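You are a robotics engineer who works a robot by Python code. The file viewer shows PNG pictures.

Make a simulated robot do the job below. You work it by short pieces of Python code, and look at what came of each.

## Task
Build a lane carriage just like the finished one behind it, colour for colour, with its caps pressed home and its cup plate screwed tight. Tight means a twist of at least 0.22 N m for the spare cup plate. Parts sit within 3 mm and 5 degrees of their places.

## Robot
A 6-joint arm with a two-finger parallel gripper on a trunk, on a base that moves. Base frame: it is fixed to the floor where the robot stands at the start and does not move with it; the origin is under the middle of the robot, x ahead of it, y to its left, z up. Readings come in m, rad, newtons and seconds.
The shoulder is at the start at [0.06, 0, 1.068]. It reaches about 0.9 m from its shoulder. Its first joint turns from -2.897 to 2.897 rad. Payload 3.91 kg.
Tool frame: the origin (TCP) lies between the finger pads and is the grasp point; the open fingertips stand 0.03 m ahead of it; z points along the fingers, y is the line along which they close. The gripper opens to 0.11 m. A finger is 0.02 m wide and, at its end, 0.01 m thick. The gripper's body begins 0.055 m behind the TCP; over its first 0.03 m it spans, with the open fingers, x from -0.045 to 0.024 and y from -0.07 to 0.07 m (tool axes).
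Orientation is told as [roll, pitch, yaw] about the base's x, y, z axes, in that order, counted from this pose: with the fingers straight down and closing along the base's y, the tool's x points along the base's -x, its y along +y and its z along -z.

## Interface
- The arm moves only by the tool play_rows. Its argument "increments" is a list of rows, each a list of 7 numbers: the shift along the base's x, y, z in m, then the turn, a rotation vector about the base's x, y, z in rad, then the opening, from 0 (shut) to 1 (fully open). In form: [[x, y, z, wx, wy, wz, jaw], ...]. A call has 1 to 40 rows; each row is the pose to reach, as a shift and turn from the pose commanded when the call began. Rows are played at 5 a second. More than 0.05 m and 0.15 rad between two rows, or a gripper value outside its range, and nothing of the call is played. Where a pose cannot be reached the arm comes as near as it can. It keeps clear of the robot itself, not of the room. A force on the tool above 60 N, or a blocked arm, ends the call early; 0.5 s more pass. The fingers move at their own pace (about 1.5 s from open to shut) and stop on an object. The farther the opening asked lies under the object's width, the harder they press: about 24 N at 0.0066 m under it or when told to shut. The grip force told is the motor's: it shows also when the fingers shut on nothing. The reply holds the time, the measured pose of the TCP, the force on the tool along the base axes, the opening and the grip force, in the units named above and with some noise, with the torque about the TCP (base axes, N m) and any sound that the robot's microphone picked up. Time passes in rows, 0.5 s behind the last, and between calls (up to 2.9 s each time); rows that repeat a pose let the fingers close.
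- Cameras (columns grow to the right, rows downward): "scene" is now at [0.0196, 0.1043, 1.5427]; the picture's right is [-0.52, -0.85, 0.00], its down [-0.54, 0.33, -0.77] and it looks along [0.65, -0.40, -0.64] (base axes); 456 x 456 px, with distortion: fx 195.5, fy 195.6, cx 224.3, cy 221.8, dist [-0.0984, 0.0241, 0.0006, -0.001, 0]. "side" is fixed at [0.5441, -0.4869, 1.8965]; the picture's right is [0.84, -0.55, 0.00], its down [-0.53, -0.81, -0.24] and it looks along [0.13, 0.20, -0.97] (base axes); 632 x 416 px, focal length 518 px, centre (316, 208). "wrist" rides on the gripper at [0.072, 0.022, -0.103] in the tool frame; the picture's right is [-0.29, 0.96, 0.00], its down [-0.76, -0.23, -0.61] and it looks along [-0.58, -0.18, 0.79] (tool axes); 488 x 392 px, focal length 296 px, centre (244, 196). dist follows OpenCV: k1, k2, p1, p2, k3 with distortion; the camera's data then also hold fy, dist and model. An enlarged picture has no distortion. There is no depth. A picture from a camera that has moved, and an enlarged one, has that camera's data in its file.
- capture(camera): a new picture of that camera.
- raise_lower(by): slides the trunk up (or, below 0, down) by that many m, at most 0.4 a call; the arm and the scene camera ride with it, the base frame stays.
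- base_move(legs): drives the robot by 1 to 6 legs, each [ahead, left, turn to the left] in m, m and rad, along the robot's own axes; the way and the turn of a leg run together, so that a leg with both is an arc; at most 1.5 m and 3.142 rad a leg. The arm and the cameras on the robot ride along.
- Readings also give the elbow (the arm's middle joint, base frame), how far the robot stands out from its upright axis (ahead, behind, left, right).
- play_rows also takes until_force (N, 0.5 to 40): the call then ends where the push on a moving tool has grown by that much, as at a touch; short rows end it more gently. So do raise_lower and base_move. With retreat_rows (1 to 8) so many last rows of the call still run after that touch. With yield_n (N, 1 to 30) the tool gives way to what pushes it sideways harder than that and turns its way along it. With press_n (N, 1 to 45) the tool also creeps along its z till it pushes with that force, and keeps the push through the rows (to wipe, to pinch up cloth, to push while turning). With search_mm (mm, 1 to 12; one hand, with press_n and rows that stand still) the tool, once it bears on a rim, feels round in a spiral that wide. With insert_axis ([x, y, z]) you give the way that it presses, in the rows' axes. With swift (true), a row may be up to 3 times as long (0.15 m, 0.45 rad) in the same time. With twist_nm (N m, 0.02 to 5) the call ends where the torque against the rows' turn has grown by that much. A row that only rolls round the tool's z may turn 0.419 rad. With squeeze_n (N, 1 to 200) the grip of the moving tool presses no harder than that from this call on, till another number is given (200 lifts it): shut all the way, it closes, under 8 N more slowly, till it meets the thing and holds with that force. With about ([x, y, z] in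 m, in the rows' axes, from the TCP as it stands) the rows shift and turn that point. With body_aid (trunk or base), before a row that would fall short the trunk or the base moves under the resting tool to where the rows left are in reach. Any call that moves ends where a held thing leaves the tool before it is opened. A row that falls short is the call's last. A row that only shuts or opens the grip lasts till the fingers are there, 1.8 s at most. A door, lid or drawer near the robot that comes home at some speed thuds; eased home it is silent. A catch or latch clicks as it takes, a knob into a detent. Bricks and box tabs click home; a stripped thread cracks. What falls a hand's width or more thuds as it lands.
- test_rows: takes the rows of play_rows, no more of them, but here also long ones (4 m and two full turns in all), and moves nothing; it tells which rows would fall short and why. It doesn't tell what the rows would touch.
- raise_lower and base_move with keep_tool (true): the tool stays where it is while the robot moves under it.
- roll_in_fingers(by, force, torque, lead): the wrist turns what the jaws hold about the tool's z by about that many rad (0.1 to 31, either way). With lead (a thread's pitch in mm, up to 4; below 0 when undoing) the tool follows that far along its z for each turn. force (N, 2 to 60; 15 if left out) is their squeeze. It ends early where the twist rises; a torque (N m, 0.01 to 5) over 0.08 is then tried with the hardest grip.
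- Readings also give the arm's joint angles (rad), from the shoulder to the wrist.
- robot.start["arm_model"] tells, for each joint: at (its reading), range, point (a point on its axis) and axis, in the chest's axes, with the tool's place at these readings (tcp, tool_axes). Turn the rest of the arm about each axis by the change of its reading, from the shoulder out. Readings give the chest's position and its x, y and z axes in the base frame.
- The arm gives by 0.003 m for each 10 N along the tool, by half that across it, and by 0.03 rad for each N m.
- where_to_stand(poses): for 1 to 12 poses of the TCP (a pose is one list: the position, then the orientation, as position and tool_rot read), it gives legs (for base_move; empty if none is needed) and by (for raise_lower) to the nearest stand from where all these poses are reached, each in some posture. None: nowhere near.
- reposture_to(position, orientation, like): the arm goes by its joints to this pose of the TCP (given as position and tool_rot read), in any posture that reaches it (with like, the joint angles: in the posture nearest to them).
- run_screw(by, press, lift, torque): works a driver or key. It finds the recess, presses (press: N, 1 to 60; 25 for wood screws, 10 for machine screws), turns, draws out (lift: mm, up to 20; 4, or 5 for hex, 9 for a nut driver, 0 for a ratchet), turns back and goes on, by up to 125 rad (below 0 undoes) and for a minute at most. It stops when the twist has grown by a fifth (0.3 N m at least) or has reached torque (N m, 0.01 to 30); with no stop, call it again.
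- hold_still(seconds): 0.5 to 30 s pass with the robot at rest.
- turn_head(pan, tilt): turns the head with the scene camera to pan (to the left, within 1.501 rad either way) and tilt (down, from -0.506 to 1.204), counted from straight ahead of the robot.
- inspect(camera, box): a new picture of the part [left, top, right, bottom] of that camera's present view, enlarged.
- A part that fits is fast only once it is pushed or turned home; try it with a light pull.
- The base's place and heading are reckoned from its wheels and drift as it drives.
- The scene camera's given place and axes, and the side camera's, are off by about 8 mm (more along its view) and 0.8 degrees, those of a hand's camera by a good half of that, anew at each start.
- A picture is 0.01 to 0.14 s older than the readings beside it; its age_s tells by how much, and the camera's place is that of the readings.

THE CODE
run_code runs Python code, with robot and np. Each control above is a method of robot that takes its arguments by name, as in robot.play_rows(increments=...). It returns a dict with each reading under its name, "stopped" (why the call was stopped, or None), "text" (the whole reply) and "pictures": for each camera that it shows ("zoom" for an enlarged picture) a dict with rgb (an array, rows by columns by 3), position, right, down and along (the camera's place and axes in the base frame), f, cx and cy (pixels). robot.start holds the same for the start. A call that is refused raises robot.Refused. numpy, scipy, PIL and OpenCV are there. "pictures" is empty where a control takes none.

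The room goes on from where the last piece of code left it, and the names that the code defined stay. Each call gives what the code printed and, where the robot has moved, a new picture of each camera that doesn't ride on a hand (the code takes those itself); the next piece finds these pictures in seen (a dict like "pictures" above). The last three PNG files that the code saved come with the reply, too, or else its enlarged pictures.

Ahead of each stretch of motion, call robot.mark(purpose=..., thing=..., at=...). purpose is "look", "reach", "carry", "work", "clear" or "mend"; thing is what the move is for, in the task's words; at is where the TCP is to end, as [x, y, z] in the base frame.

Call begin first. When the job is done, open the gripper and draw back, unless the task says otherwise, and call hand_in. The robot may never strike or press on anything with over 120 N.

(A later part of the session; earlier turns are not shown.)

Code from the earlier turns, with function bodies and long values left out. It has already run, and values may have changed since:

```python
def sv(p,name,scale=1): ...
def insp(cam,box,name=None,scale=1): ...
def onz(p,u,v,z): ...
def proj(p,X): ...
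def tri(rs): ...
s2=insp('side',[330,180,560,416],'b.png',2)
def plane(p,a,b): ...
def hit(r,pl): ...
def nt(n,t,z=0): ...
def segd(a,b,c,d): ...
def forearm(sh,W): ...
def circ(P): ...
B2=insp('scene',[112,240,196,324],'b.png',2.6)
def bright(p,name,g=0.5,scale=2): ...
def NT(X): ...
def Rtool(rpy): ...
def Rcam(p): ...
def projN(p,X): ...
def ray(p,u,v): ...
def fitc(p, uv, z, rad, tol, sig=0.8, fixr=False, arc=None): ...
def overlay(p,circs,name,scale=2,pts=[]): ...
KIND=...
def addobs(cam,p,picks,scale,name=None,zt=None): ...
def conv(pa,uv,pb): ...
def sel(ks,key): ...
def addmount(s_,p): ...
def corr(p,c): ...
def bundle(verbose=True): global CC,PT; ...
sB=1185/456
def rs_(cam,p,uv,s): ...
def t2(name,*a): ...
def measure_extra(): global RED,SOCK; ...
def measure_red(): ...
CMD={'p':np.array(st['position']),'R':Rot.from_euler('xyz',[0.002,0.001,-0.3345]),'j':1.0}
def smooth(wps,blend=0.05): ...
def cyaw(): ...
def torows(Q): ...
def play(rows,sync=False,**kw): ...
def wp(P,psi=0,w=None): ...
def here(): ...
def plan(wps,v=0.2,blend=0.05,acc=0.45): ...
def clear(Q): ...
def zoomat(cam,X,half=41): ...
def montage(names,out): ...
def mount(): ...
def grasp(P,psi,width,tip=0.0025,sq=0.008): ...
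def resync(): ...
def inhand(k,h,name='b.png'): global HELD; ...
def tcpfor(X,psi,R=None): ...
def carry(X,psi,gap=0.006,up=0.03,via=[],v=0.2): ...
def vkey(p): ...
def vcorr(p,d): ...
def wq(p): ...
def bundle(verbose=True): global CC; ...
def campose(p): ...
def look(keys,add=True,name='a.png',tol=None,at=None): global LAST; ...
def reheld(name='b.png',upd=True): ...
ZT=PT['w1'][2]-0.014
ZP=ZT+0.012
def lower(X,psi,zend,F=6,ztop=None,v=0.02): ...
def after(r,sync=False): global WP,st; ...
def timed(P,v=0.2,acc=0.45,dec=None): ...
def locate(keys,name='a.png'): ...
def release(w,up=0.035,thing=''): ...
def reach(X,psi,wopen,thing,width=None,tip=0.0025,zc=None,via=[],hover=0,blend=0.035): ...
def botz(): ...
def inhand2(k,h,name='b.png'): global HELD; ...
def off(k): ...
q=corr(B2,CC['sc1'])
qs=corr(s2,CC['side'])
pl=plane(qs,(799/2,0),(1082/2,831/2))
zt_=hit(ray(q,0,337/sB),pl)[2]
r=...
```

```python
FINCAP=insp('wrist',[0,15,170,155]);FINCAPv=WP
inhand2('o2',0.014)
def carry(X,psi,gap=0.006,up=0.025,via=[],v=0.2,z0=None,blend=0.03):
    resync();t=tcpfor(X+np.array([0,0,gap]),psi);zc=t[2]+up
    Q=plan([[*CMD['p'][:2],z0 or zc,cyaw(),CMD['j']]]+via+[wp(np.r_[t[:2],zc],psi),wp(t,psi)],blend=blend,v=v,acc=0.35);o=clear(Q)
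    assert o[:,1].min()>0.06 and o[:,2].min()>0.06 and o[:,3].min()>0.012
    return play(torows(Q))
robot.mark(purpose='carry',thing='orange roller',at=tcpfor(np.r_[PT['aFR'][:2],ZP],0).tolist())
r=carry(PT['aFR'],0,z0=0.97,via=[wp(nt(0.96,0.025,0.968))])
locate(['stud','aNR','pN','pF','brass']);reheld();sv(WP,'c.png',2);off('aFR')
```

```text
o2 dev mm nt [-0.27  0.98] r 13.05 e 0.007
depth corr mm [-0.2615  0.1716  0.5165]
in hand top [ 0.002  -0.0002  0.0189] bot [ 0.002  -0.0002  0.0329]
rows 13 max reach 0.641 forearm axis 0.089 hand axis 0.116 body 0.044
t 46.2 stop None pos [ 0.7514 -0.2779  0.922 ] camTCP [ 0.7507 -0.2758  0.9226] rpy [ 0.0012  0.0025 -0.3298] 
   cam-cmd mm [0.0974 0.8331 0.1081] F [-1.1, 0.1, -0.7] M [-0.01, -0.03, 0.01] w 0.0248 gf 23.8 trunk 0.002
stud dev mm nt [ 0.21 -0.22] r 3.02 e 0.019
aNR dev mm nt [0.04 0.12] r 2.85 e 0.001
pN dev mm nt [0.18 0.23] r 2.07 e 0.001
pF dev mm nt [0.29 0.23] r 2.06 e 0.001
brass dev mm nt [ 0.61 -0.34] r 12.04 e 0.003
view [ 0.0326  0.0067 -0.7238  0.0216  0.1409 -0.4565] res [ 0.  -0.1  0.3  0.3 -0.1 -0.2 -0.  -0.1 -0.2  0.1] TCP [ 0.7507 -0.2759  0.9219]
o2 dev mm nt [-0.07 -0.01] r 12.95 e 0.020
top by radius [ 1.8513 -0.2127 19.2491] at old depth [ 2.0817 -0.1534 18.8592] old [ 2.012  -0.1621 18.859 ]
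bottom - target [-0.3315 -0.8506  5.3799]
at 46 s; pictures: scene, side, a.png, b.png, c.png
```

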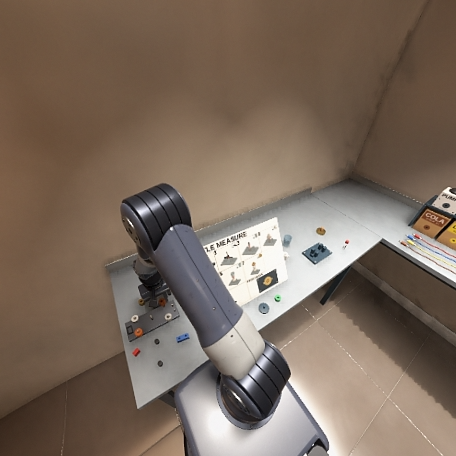

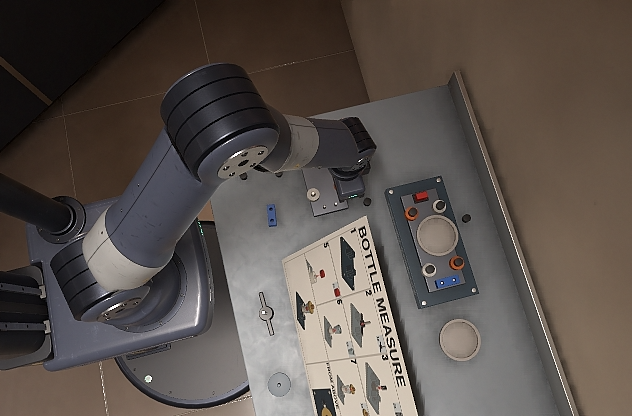

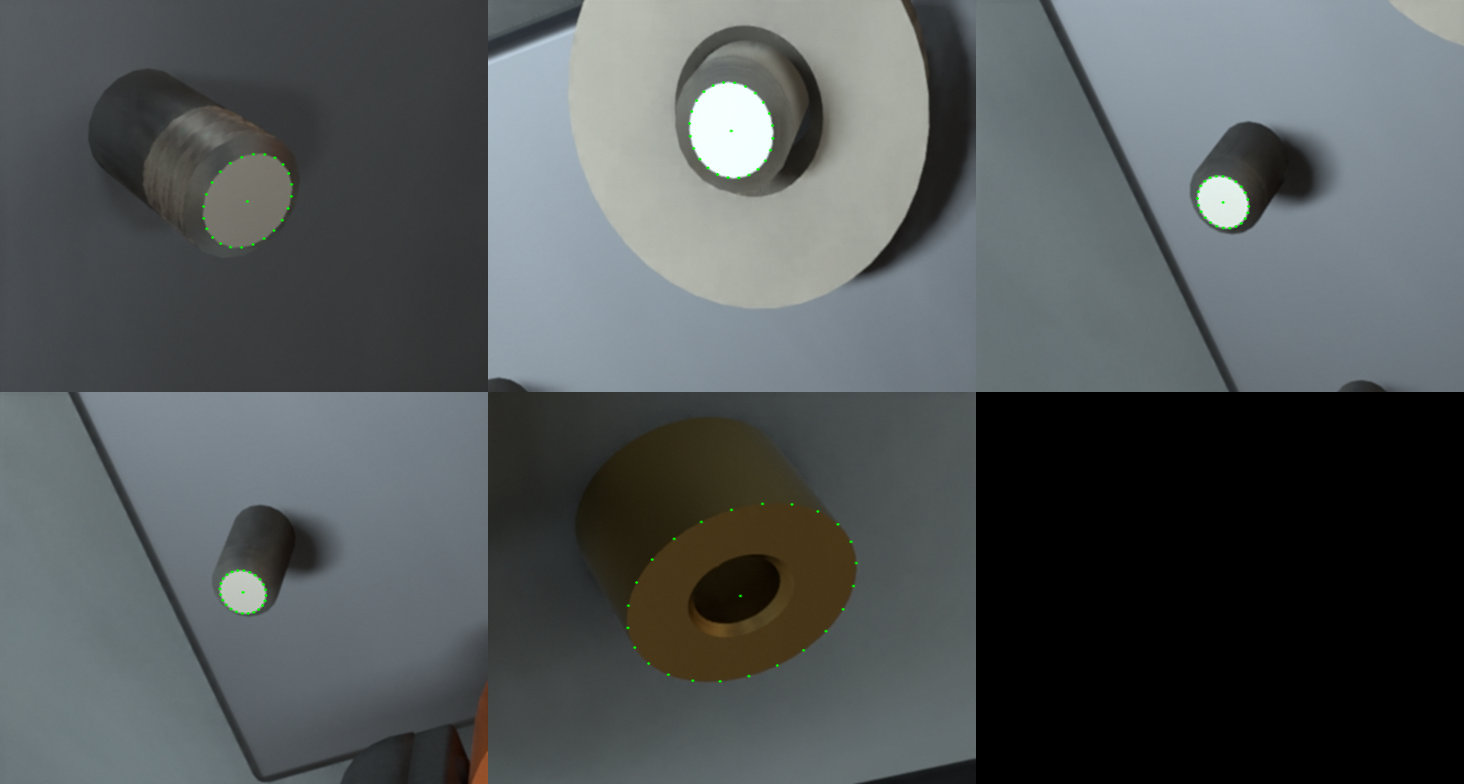

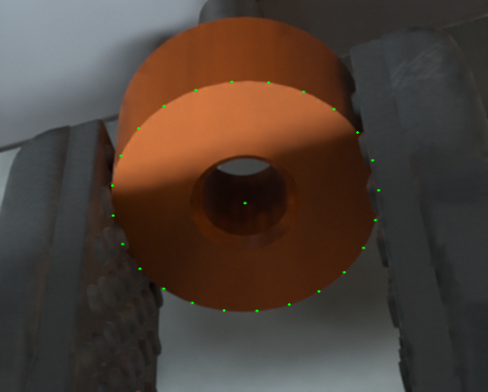

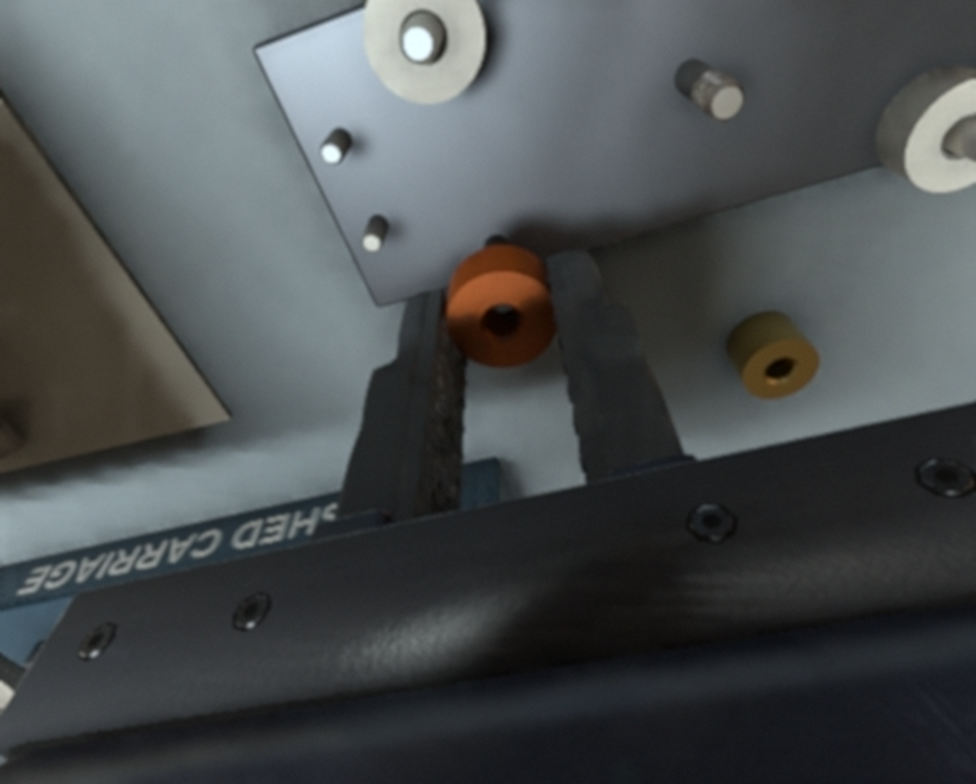

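```python
r=lower(PT['aFR'],0,ZP-0.001,F=4);sv(WP,'a.png',1.5)
assert botz()<ZP+0.0028
release(0.036,thing='orange roller')
r=reach(PT['capC'],0,0.034,'cap',0.016,tip=0.003,blend=0.025);sv(WP,'c.png',2)
for k in ['capA','capB','capC','capD']: KIND[k]=(.013,.0079)
o=look(['capC'],add=False,name='b.png');P,R=campose(WP);print(R.T@(o['capC']-P))
```

```text
t 48.5 stop None pos [ 0.753  -0.2779  0.8941] camTCP [ 0.7501 -0.2773  0.8936] rpy [ 0.002   0.0027 -0.3284] 
   cam-cmd mm [-0.6596 -0.5071  2.0087] F [-0.8, 1.5, 2.1] M [0.04, 0.01, 0.02] w 0.0248 gf 23.8 trunk 0.002
bottom at [ -0.4583   0.6722 860.7107]
t 49.9 stop None pos [ 0.7516 -0.2788  0.9267] camTCP [ 0.7489 -0.2791  0.9272] rpy [ 0.002   0.0049 -0.3297] 
   cam-cmd mm [-1.1745 -1.8008 -1.3626] F [0.5, -0.2, 0.1] M [0.01, -0.03, 0.02] w 0.0359 gf 0.2 trunk 0.002
rows 7 max reach 0.458 forearm axis 0.077 hand axis 0.093 body 0.035
t 52.5 stop None pos [ 0.7853 -0.3295  0.8806] camTCP [ 0.7841 -0.3279  0.8816] rpy [ 0.0022 -0.0017 -0.3304] 
   cam-cmd mm [0.7658 1.1627 0.8739] F [-0.3, -0.2, -0.8] M [-0.02, 0.01, 0.02] w 0.0153 gf 17.4 trunk 0.002
    ['mean force: [-0.37, -0.14, 0.17]']
capC dev mm nt [ 0.52 -1.04] r 7.85 e 0.043
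[-0.0001 -0.0004  0.021 ]
at 53 s; pictures: scene, side, a.png, c.png, b.png
```

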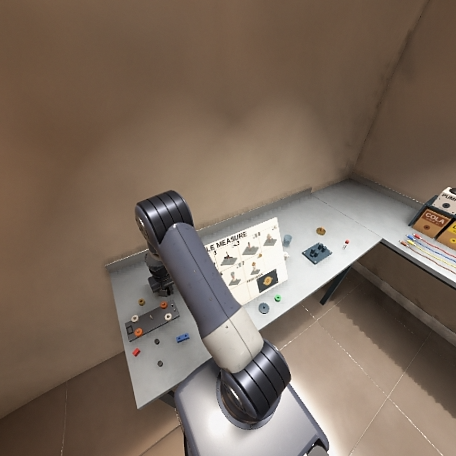

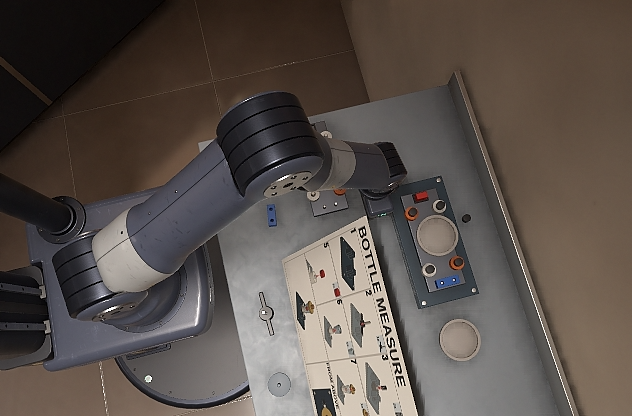

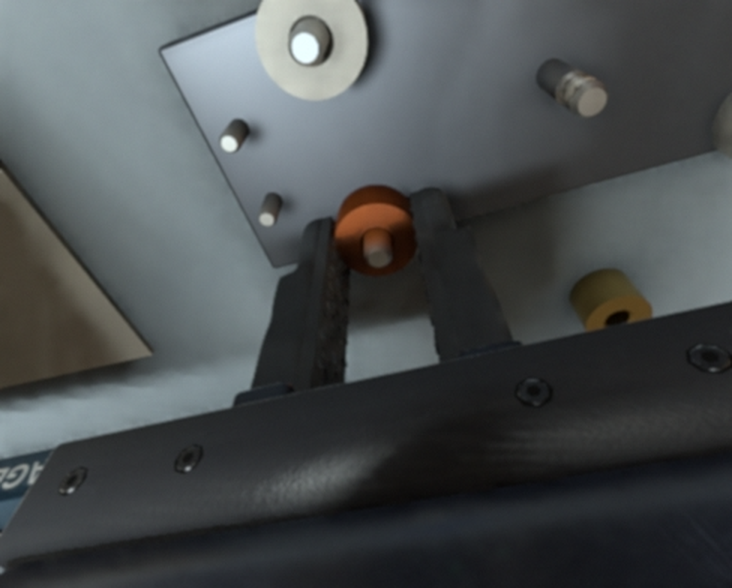

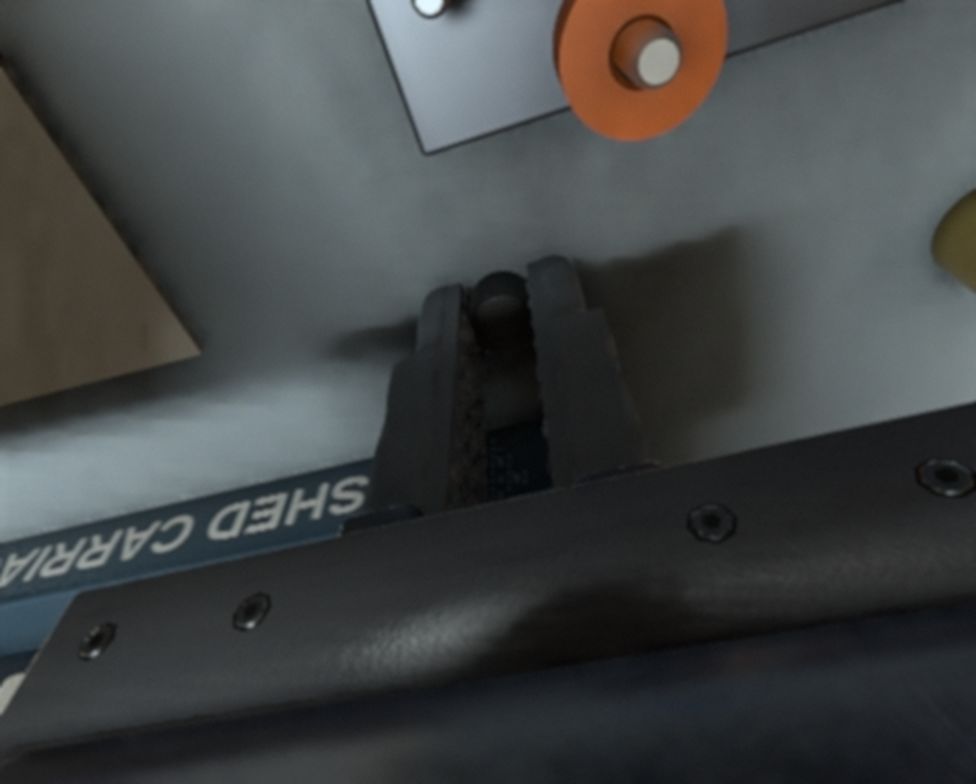

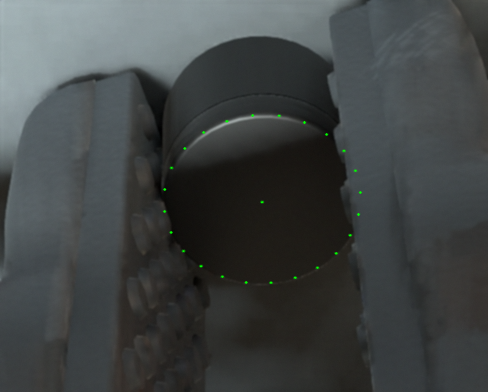

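```python
locate(['aFR']);inhand('capC',0.013)
CMD['j']=0.0
robot.mark(purpose='carry',thing='cap',at=tcpfor(PT['aFR'],0).tolist())
r=carry(PT['aFR'],0,up=0.015,gap=0.005,blend=0.02)
locate(['stud','aNR','pN','pF','brass']);reheld();sv(WP,'c.png',1.5);off('aFR')
```

```text
aFR dev mm nt [0.29 0.26] r 2.84 e 0.003
view [-0.1841  0.3276 -0.0137  0.0738  0.0424  0.0224] res [ 0. -0.] TCP [ 0.7839 -0.3276  0.8816]
capC dev mm nt [ 0.22 -1.3 ] r 7.85 e 0.042
in hand top [-0.0001 -0.0004  0.021 ] bot [-0.0001 -0.0004  0.034 ]
rows 7 max reach 0.458 forearm axis 0.080 hand axis 0.095 body 0.035
t 54.2 stop None pos [ 0.7501 -0.2762  0.9208] camTCP [ 0.7492 -0.2755  0.9205] rpy [ 0.0007 -0.0029 -0.3291] 
   cam-cmd mm [ 0.4229  0.2706 -2.1283] F [-0.5, -0.6, -0.1] M [0.0, -0.01, -0.01] w 0.0153 gf 17.9 trunk 0.002
stud dev mm nt [-0.05  1.02] r 2.97 e 0.020
aNR dev mm nt [0.28 0.54] r 2.81 e 0.001
pN dev mm nt [0.26 0.31] r 2.04 e 0.001
pF dev mm nt [0.09 0.29] r 2.03 e 0.001
brass dev mm nt [-0.8   1.03] r 11.88 e 0.001
view [-0.2232  0.7239  1.1492  0.542  -0.4587 -1.0543] res [ 0.2  0.3  0.1  0.2 -0.2 -0.4 -0.2 -0.5  0.1  0.4] TCP [ 0.749  -0.2748  0.9217]
capC dev mm nt [0.04 0.01] r 7.87 e 0.040
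top by radius [-0.4224 -0.4294 21.4373] at old depth [-0.1631 -0.364  21.0046] old [-0.1226 -0.3567 21.0044]
bottom - target [ 0.019  -1.035   4.0252]
at 54 s; pictures: scene, side, a.png, b.png, c.png
```

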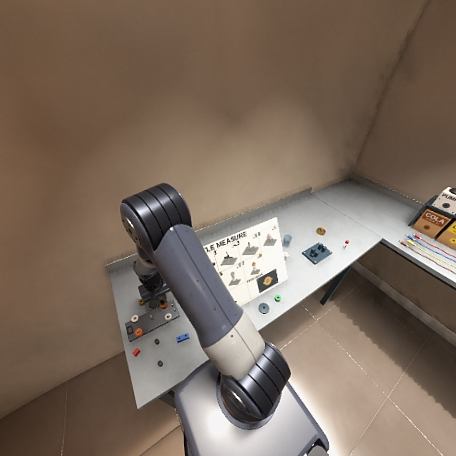

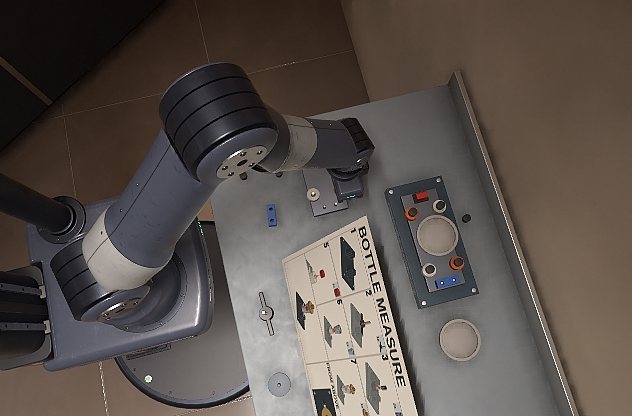

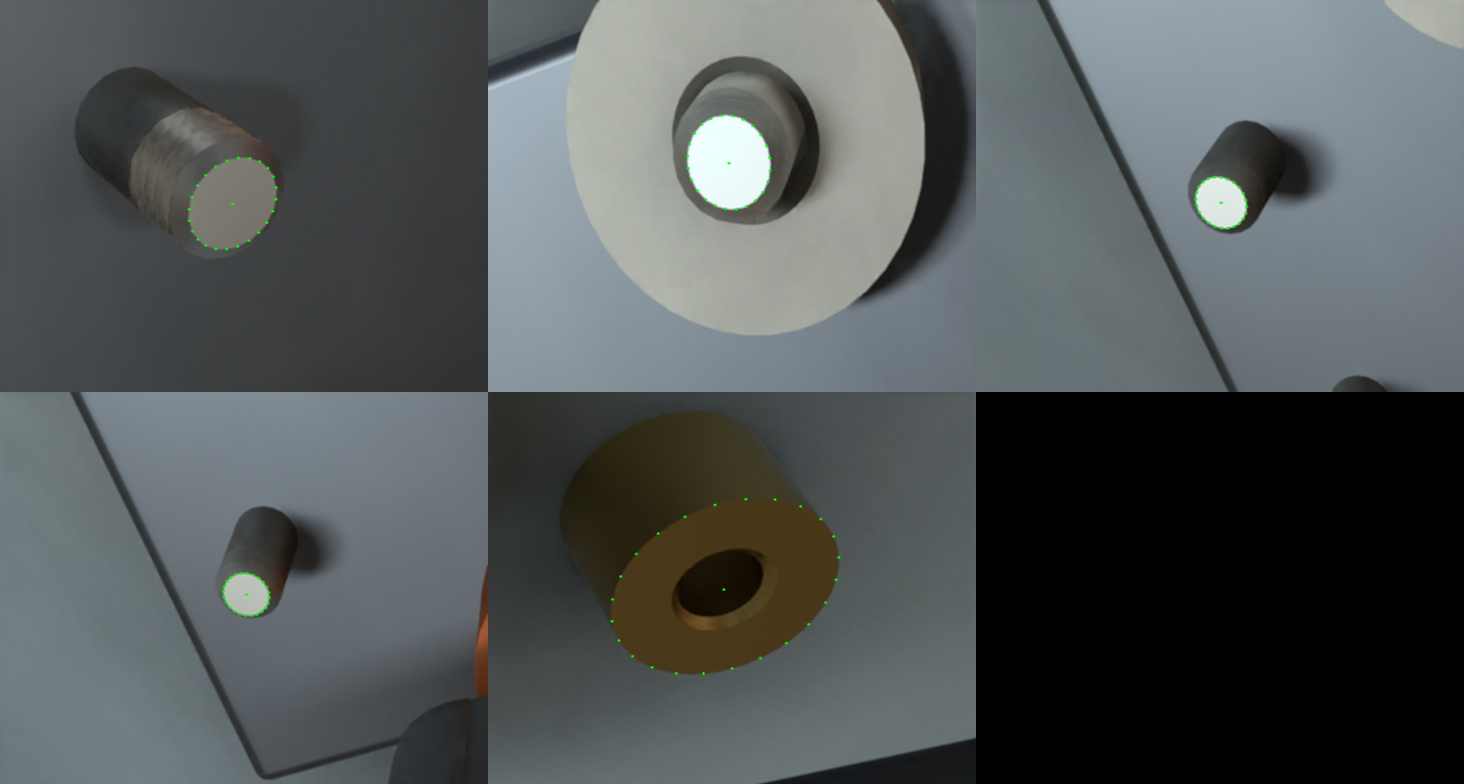

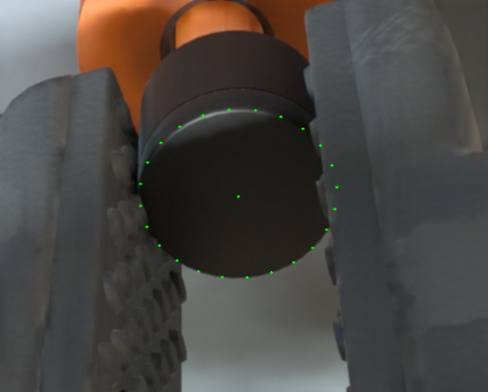

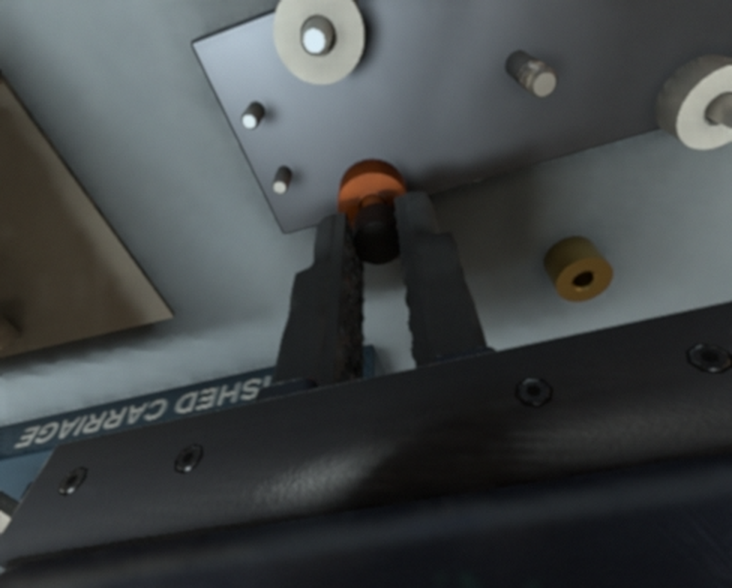

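```python
ZR=ZP+0.014
r=lower(PT['aFR'],0,ZR-0.006,F=20,v=0.01,ztop=PT['aFR'][2]-0.001)
locate(['stud','aNR','pN','pF']);reheld(upd=False);sv(WP,'c.png',1.5);off('aFR')
```

```text
t 56.6 stop None pos [ 0.7496 -0.2778  0.9061] camTCP [ 0.749  -0.2764  0.9068] rpy [ 0.0008 -0.0024 -0.3319] 
   cam-cmd mm [ 0.4077 -0.5891  5.0537] F [-1.3, 0.0, 11.5] M [-0.01, 0.06, 0.03] w 0.0153 gf 18.1 trunk 0.002
    ['heard: snap']
bottom at [  0.5505   0.4453 872.7559]
stud dev mm nt [-0.15  0.29] r 2.99 e 0.020
aNR dev mm nt [-0.18  0.21] r 2.83 e 0.001
pN dev mm nt [-0.16  0.24] r 2.05 e 0.002
pF dev mm nt [-0.18  0.25] r 2.04 e 0.001
view [ 0.2106  0.1747  0.0655  0.1004 -0.0476  0.2517] res [ 0.1 -0.1 -0.2  0.3 -0.  -0.1  0.1 -0. ] TCP [ 0.7492 -0.2762  0.9068]
capC dev mm nt [0.18 0.08] r 7.89 e 0.043
top by radius [-0.4532 -0.4741 21.1909] at old depth [-0.3415 -0.4459 21.0049] old [-0.1631 -0.364  21.0046]
bottom - target [  0.7005   0.1783 -10.8017]
at 57 s; pictures: scene, side, a.png, b.png, c.png
```

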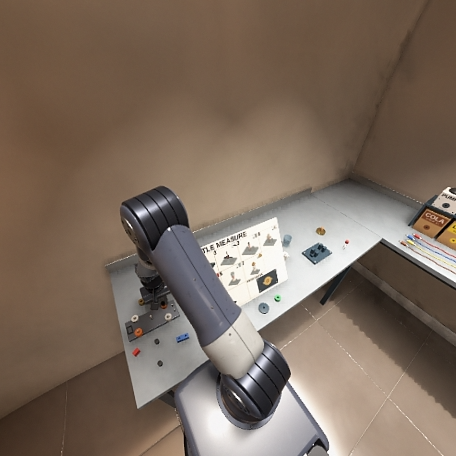

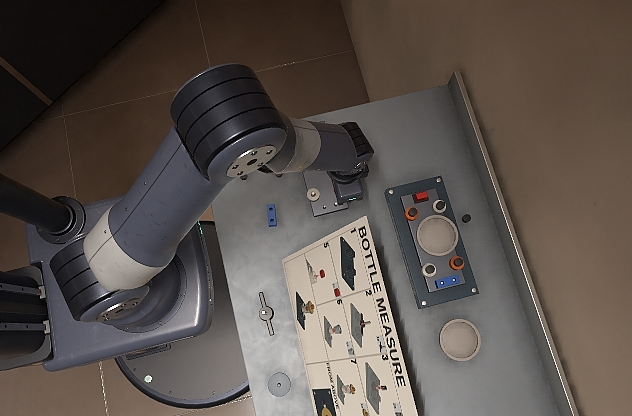

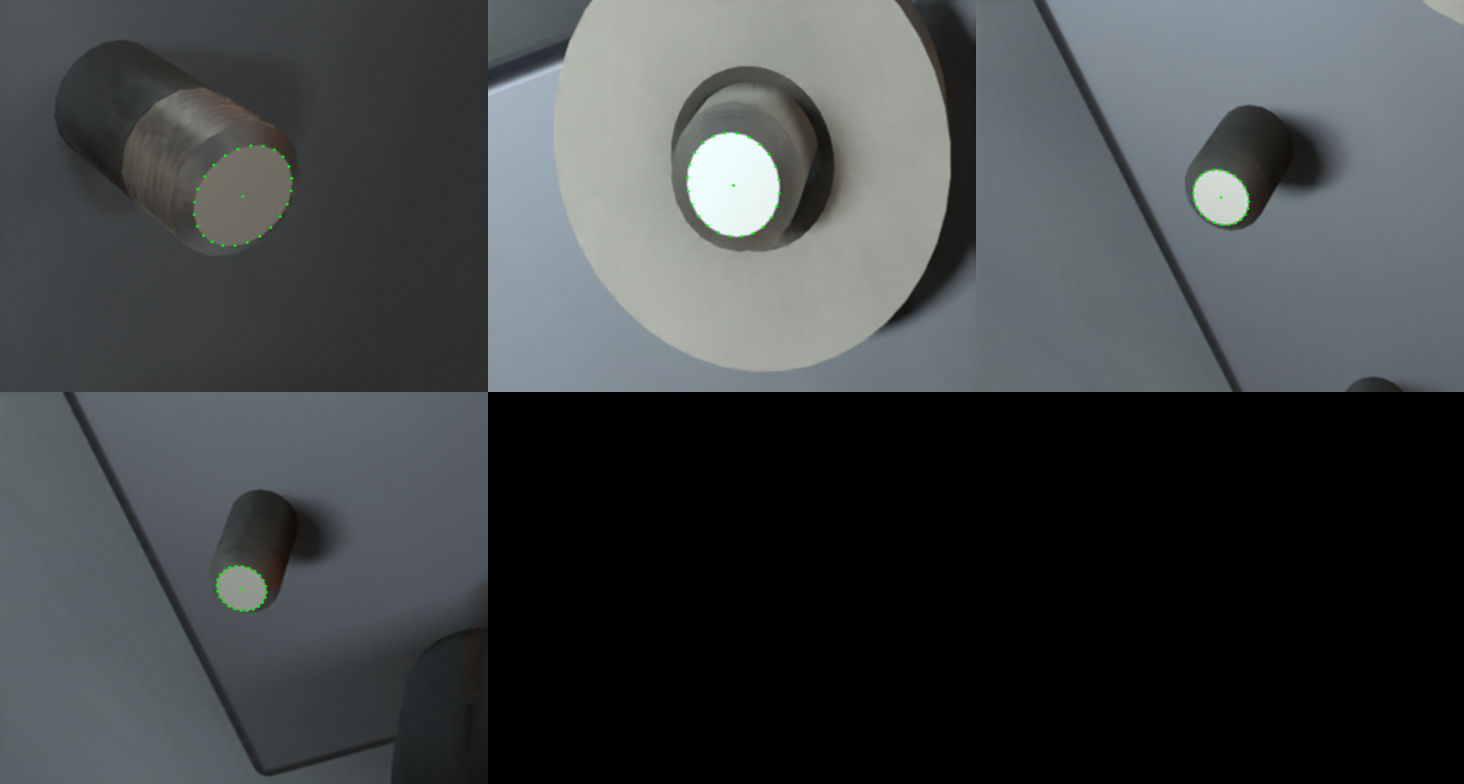

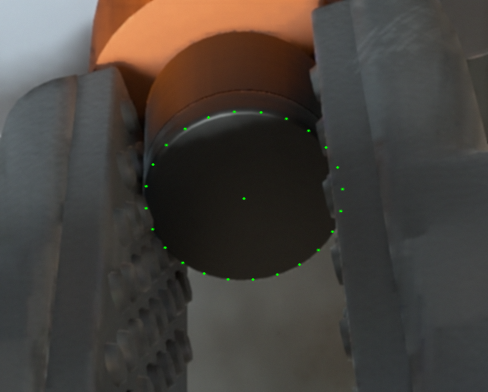

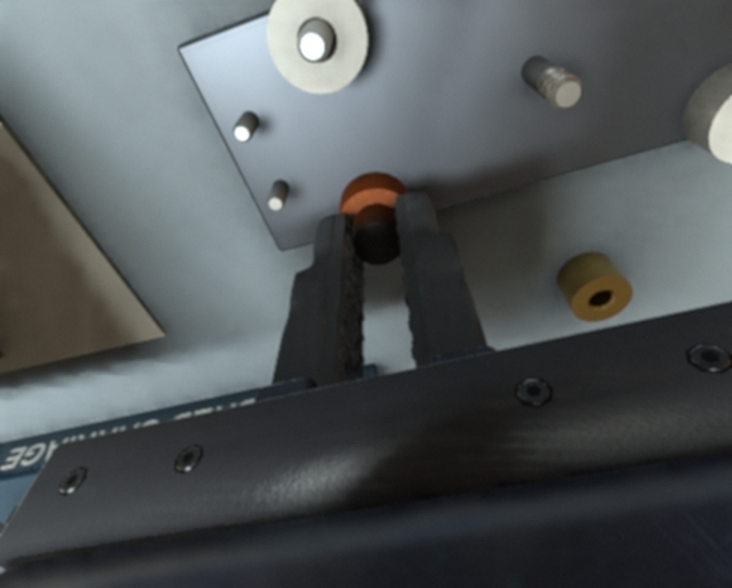

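```python
def pull(thing,extra=0.0014):
    P=campose(WP)[0];dz=P[2]-CMD['p'][2]+extra
    robot.mark(purpose='work',thing=thing,at=(P+[0,0,.0005]).tolist())
    return play([[0,0,float(dz*f),0,0,0,CMD['j']] for f in (.45,.85,1,1,1)])
r=pull('cap')
locate(['stud','aNR','pN','pF','brass']);reheld(upd=False);off('aFR')
```

```text
t 57.7 stop None pos [ 0.7497 -0.2778  0.9061] camTCP [ 0.7492 -0.2764  0.9067] rpy [ 0.0011 -0.0008 -0.3319] 
   cam-cmd mm [ 0.5568 -0.597  -1.4943] F [0.1, 0.1, -4.1] M [0.0, -0.03, -0.02] w 0.0153 gf 17.5 trunk 0.002
    ['mean force: [-0.22, 1.11, -3.9]']
stud dev mm nt [-0.09  0.25] r 2.99 e 0.020
aNR dev mm nt [-0.11  0.15] r 2.83 e 0.002
pN dev mm nt [-0.1   0.18] r 2.05 e 0.001
pF dev mm nt [-0.12  0.19] r 2.04 e 0.001
brass dev mm nt [-0.4   0.45] r 11.93 e 0.002
view [ 0.0177  0.1192  0.1939  0.4457 -0.7501  0.4253] res [-0.5 -0.1 -0.2  0.4  0.  -0.3  0.1 -0.4  0.6  0.3] TCP [ 0.7493 -0.2762  0.907 ]
capC dev mm nt [0.13 0.06] r 7.90 e 0.038
top by radius [-0.2735 -0.4139 20.9691] at old depth [-0.2948 -0.4192 21.0046] old [-0.1631 -0.364  21.0046]
bottom - target [  0.7017   0.1517 -10.6764]
at 58 s; pictures: scene, side, a.png, b.png
```

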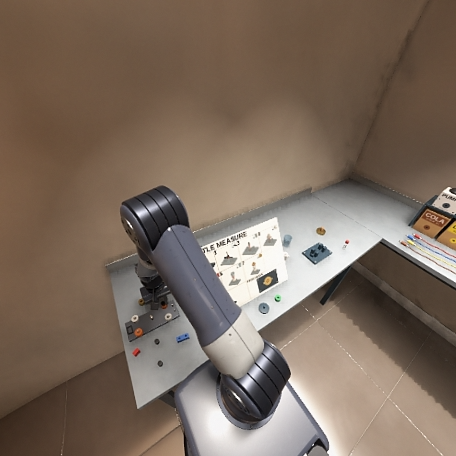

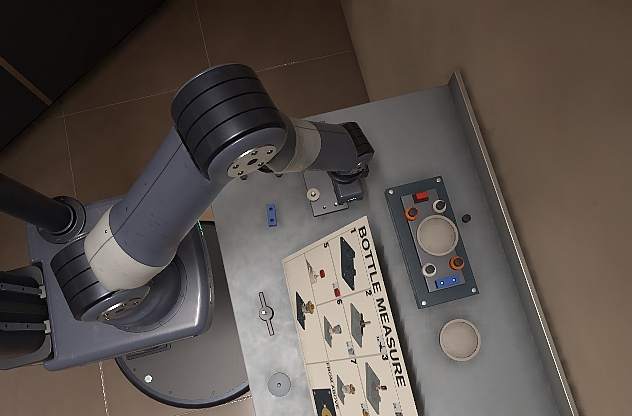

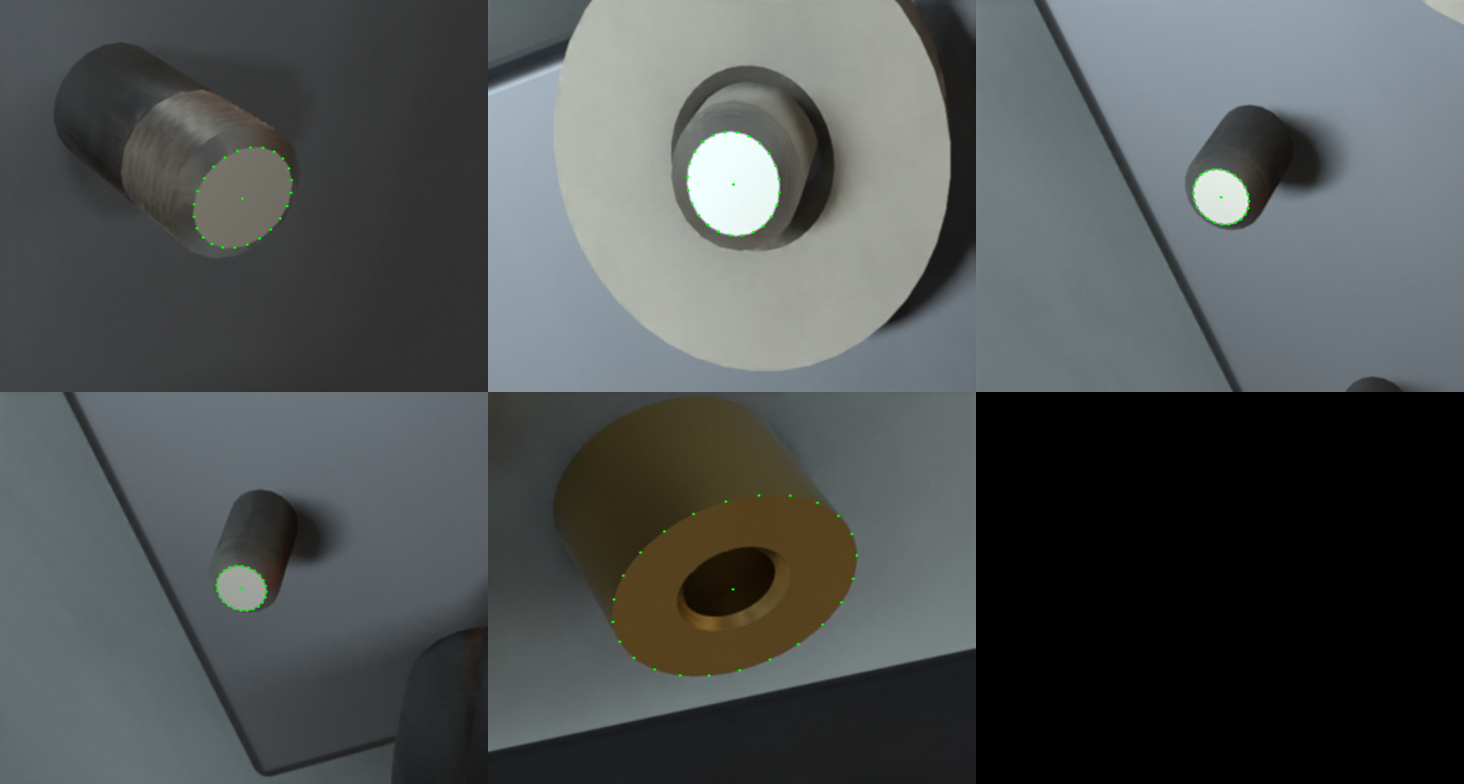

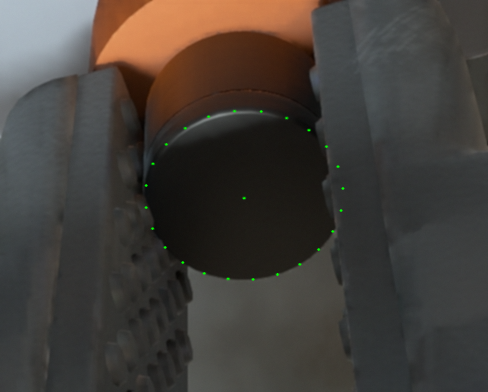

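```python
release(0.032,up=0.025,thing='cap')
r=reach(PT['capD'],0,0.032,'cap',0.008,tip=0.003,zc=0.968,via=[wp(nt(0.85,0.02,0.96)),wp(nt(0.99,0.05,0.972))],blend=0.04);sv(WP,'c.png',1.5)
print(r['joint angles'])
inhand('capD',0.013)
```

```text
t 60.0 stop None pos [ 0.7513 -0.2773  0.9336] camTCP [ 0.749  -0.2766  0.933 ] rpy [ 0.0022 -0.0019 -0.3317] 
   cam-cmd mm [-0.2602 -0.4187  1.0404] F [-0.3, 1.1, -0.2] M [0.01, 0.04, 0.02] w 0.032 gf 0.2 trunk 0.002
rows 13 max reach 0.640 forearm axis 0.078 hand axis 0.116 body 0.044
t 63.5 stop None pos [ 0.9361 -0.4731  0.8815] camTCP [ 0.9341 -0.473   0.8818] rpy [ 0.0015  0.0009 -0.3287] 
   cam-cmd mm [-0.409  -1.5277  1.0985] F [0.2, -0.6, 0.2] M [-0.03, -0.02, -0.03] w 0.0151 gf 23.8 trunk 0.002
    ['mean force: [0.01, 0.09, -0.06]']
[0.017, 1.358, 0.0, 0.646, 0.002, 1.138, -0.023]
capD dev mm nt [0.48 1.87] r 7.96 e 0.069
in hand top [-0.0004 -0.0003  0.0212] bot [-0.0004 -0.0003  0.0342]
at 64 s; pictures: scene, side, c.png, b.png
```

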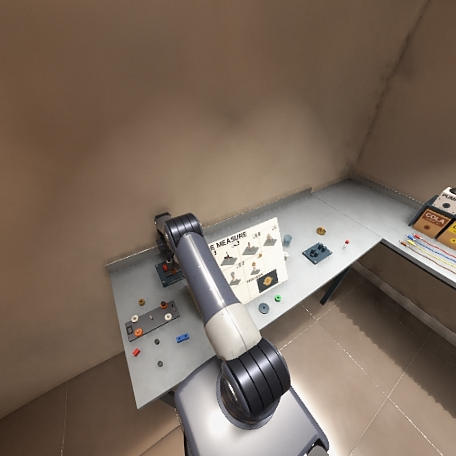

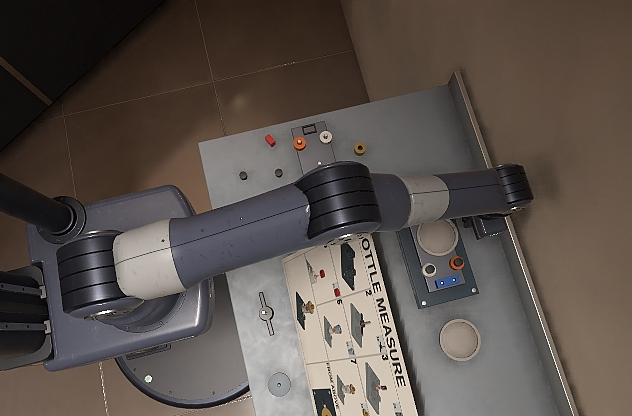

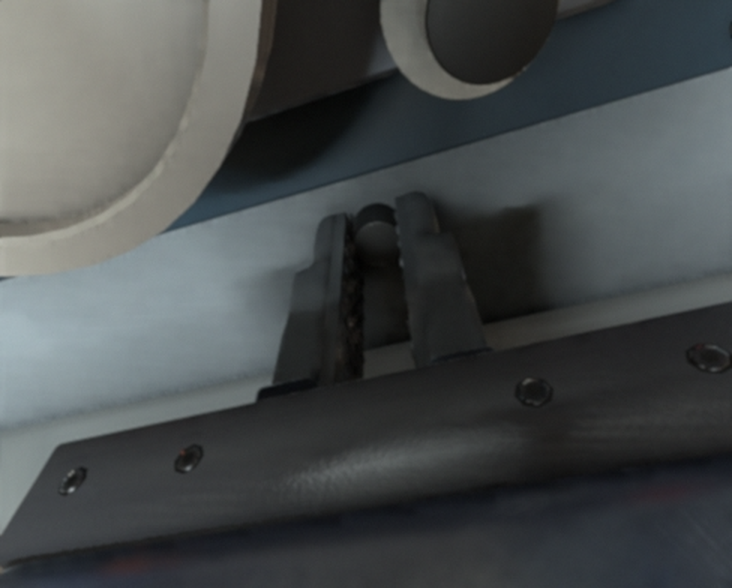

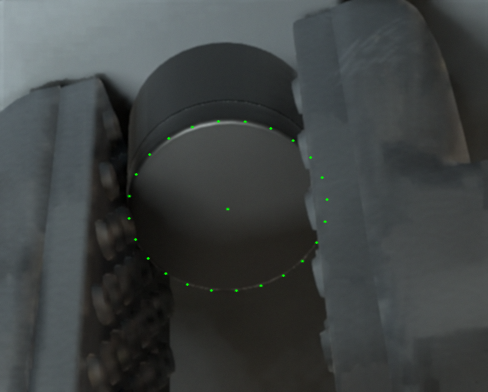

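```python
for k in ['capA','capB','capC','capD']: KIND[k]=(.013,.00783)
robot.mark(purpose='carry',thing='cap',at=tcpfor(PT['aFL'],0).tolist())
r=carry(PT['aFL'],0,up=0.02,gap=0.005,z0=0.975,via=[wp(nt(0.99,0.055,0.972))])
locate(['stud','aNL','pF']);reheld();sv(WP,'c.png',1.5);off('aFL')
```

```text
rows 16 max reach 0.641 forearm axis 0.082 hand axis 0.184 body 0.114
t 67.0 stop None pos [ 0.7886 -0.166   0.9226] camTCP [ 0.7863 -0.1645  0.9219] rpy [ 0.0001 -0.0014 -0.3291] 
   cam-cmd mm [-0.0637  1.7894 -0.9665] F [0.5, 0.4, 0.3] M [0.0, 0.0, -0.02] w 0.0151 gf 24.4 trunk 0.002
stud dev mm nt [-0.45  0.49] r 3.00 e 0.020
aNL dev mm nt [-0.54  0.52] r 2.84 e 0.000
pF dev mm nt [-0.26  0.5 ] r 2.03 e 0.022
view [ 0.6597  0.2965 -0.0039  0.1726 -0.087  -1.167 ] res [ 0.2  0.2  0.2  0.4 -0.4 -0.5] TCP [ 0.7869 -0.1642  0.9219]
capD dev mm nt [-0.07  0.02] r 7.87 e 0.036
top by radius [ 0.0637 -0.2488 20.6174] at old depth [-0.3142 -0.3438 21.2482] old [-0.3861 -0.3235 21.2483]
bottom - target [-0.1566 -2.0902  4.0278]
at 67 s; pictures: scene, side, a.png, b.png, c.png
```

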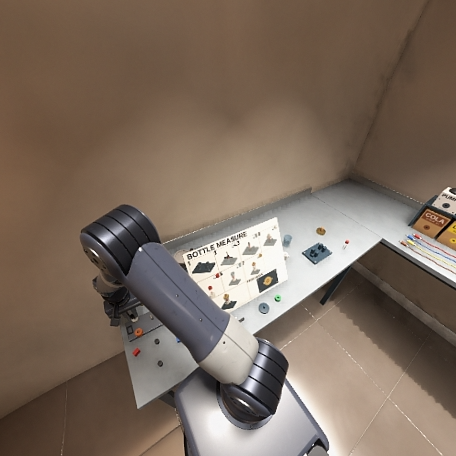

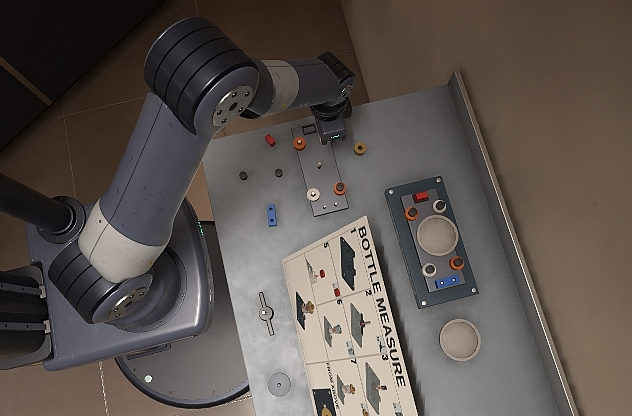

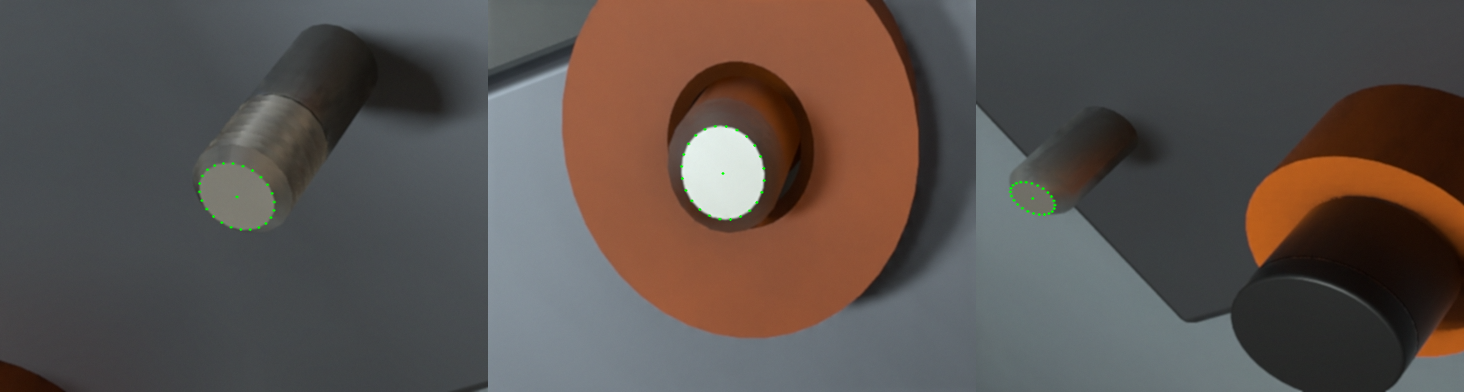

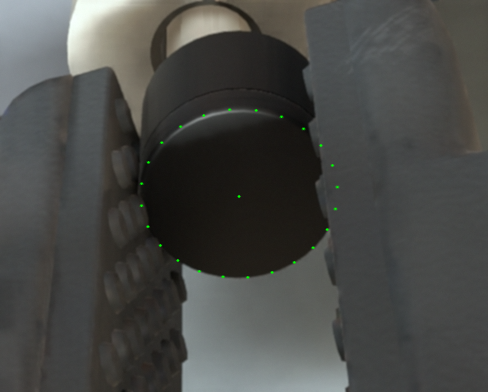

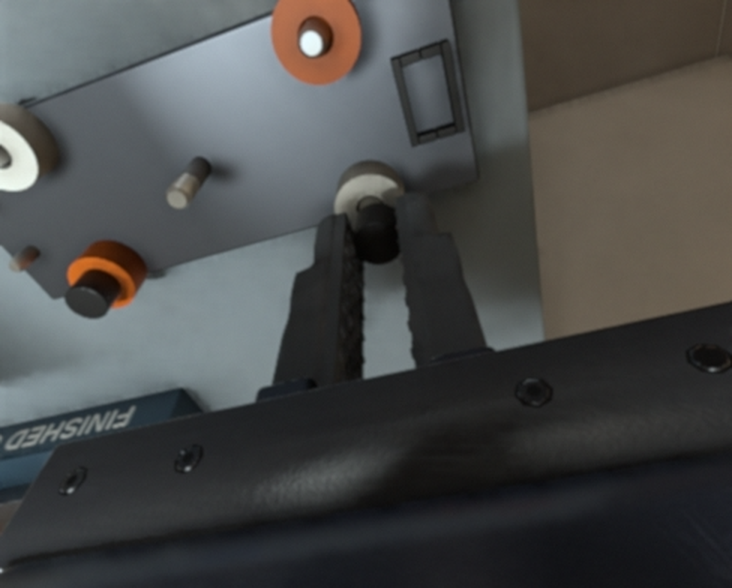

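```python
def reheld(name='b.png',upd=True):
    P,R=campose(WP);k=HELD['k'];o=look([k],add=False,name=name,at=P+R@HELD['top']);c=wq(WP)['position']
    C=c+(o[k]-c)*KIND[k][1]/o[k+'_r'];top=R.T@(C-P);top0=R.T@(o[k]-P)
    print('top by radius',top*1e3,'at old depth',top0*1e3,'old',HELD['top']*1e3)
    new=top if np.linalg.norm(top-top0)<.0018 else top0
    if upd: HELD['bot']=HELD['bot']+new-HELD['top'];HELD['top']=new
reheld()
def presscap(k):
    robot.mark(purpose='work',thing='cap',at=tcpfor(np.r_[PT[k][:2],ZR],0).tolist())
    r=lower(PT[k],0,ZR-0.006,F=20,v=0.01,ztop=PT[k][2]-0.001)
    if 'snap' in r['text'] and not r['stopped']:
        r=pull('cap',0.0012);return r
r=presscap('aFL')
locate(['stud','aNL','pF']);reheld(upd=False);sv(WP,'c.png',1.5);off('aFL')
```

```text
capD dev mm nt [-0. -0.] r 7.87 e 0.036
top by radius [ 0.0911 -0.2395 20.5786] at old depth [-0.31   -0.3404 21.2482] old [-0.3142 -0.3438 21.2482]
t 69.6 stop None pos [ 0.7878 -0.1674  0.9071] camTCP [ 0.7872 -0.166   0.9063] rpy [ 0.0002 -0.001  -0.3308] 
   cam-cmd mm [0.4471 0.4433 4.9851] F [-3.0, -0.3, 13.9] M [-0.01, 0.06, -0.02] w 0.0151 gf 24.3 trunk 0.002
    ['heard: snap']
bottom at [  0.2624  -0.5621 872.6874]
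t 70.7 stop None pos [ 0.7878 -0.1674  0.907 ] camTCP [ 0.7871 -0.166   0.9063] rpy [-0.0009  0.0006 -0.3308] 
   cam-cmd mm [ 0.3587  0.4887 -1.189 ] F [-0.4, -0.4, 0.3] M [-0.02, 0.02, 0.0] w 0.0151 gf 23.4 trunk 0.002
    ['mean force: [-0.93, 0.17, -0.19]']
stud dev mm nt [-0.46 -1.3 ] r 2.97 e 0.020
aNL dev mm nt [-0.2  -0.81] r 2.81 e 0.002
pF dev mm nt [ 1.54 -0.77] r 1.95 e 0.063
view [ 0.1914 -1.0095  0.4802  2.3639  0.6882 -7.4612] res [ 2.1  5.8 -0.  -0.1 -2.2 -5.5] TCP [ 0.7869 -0.1672  0.9066]
capD dev mm nt [0.1  0.01] r 7.81 e 0.035
top by radius [-0.183  -0.2947 20.8682] at old depth [-0.0091 -0.251  20.5784] old [ 0.0911 -0.2395 20.5786]
bottom - target [  0.2575   0.6163 -10.5903]
at 71 s; pictures: scene, side, a.png, b.png, c.png
```

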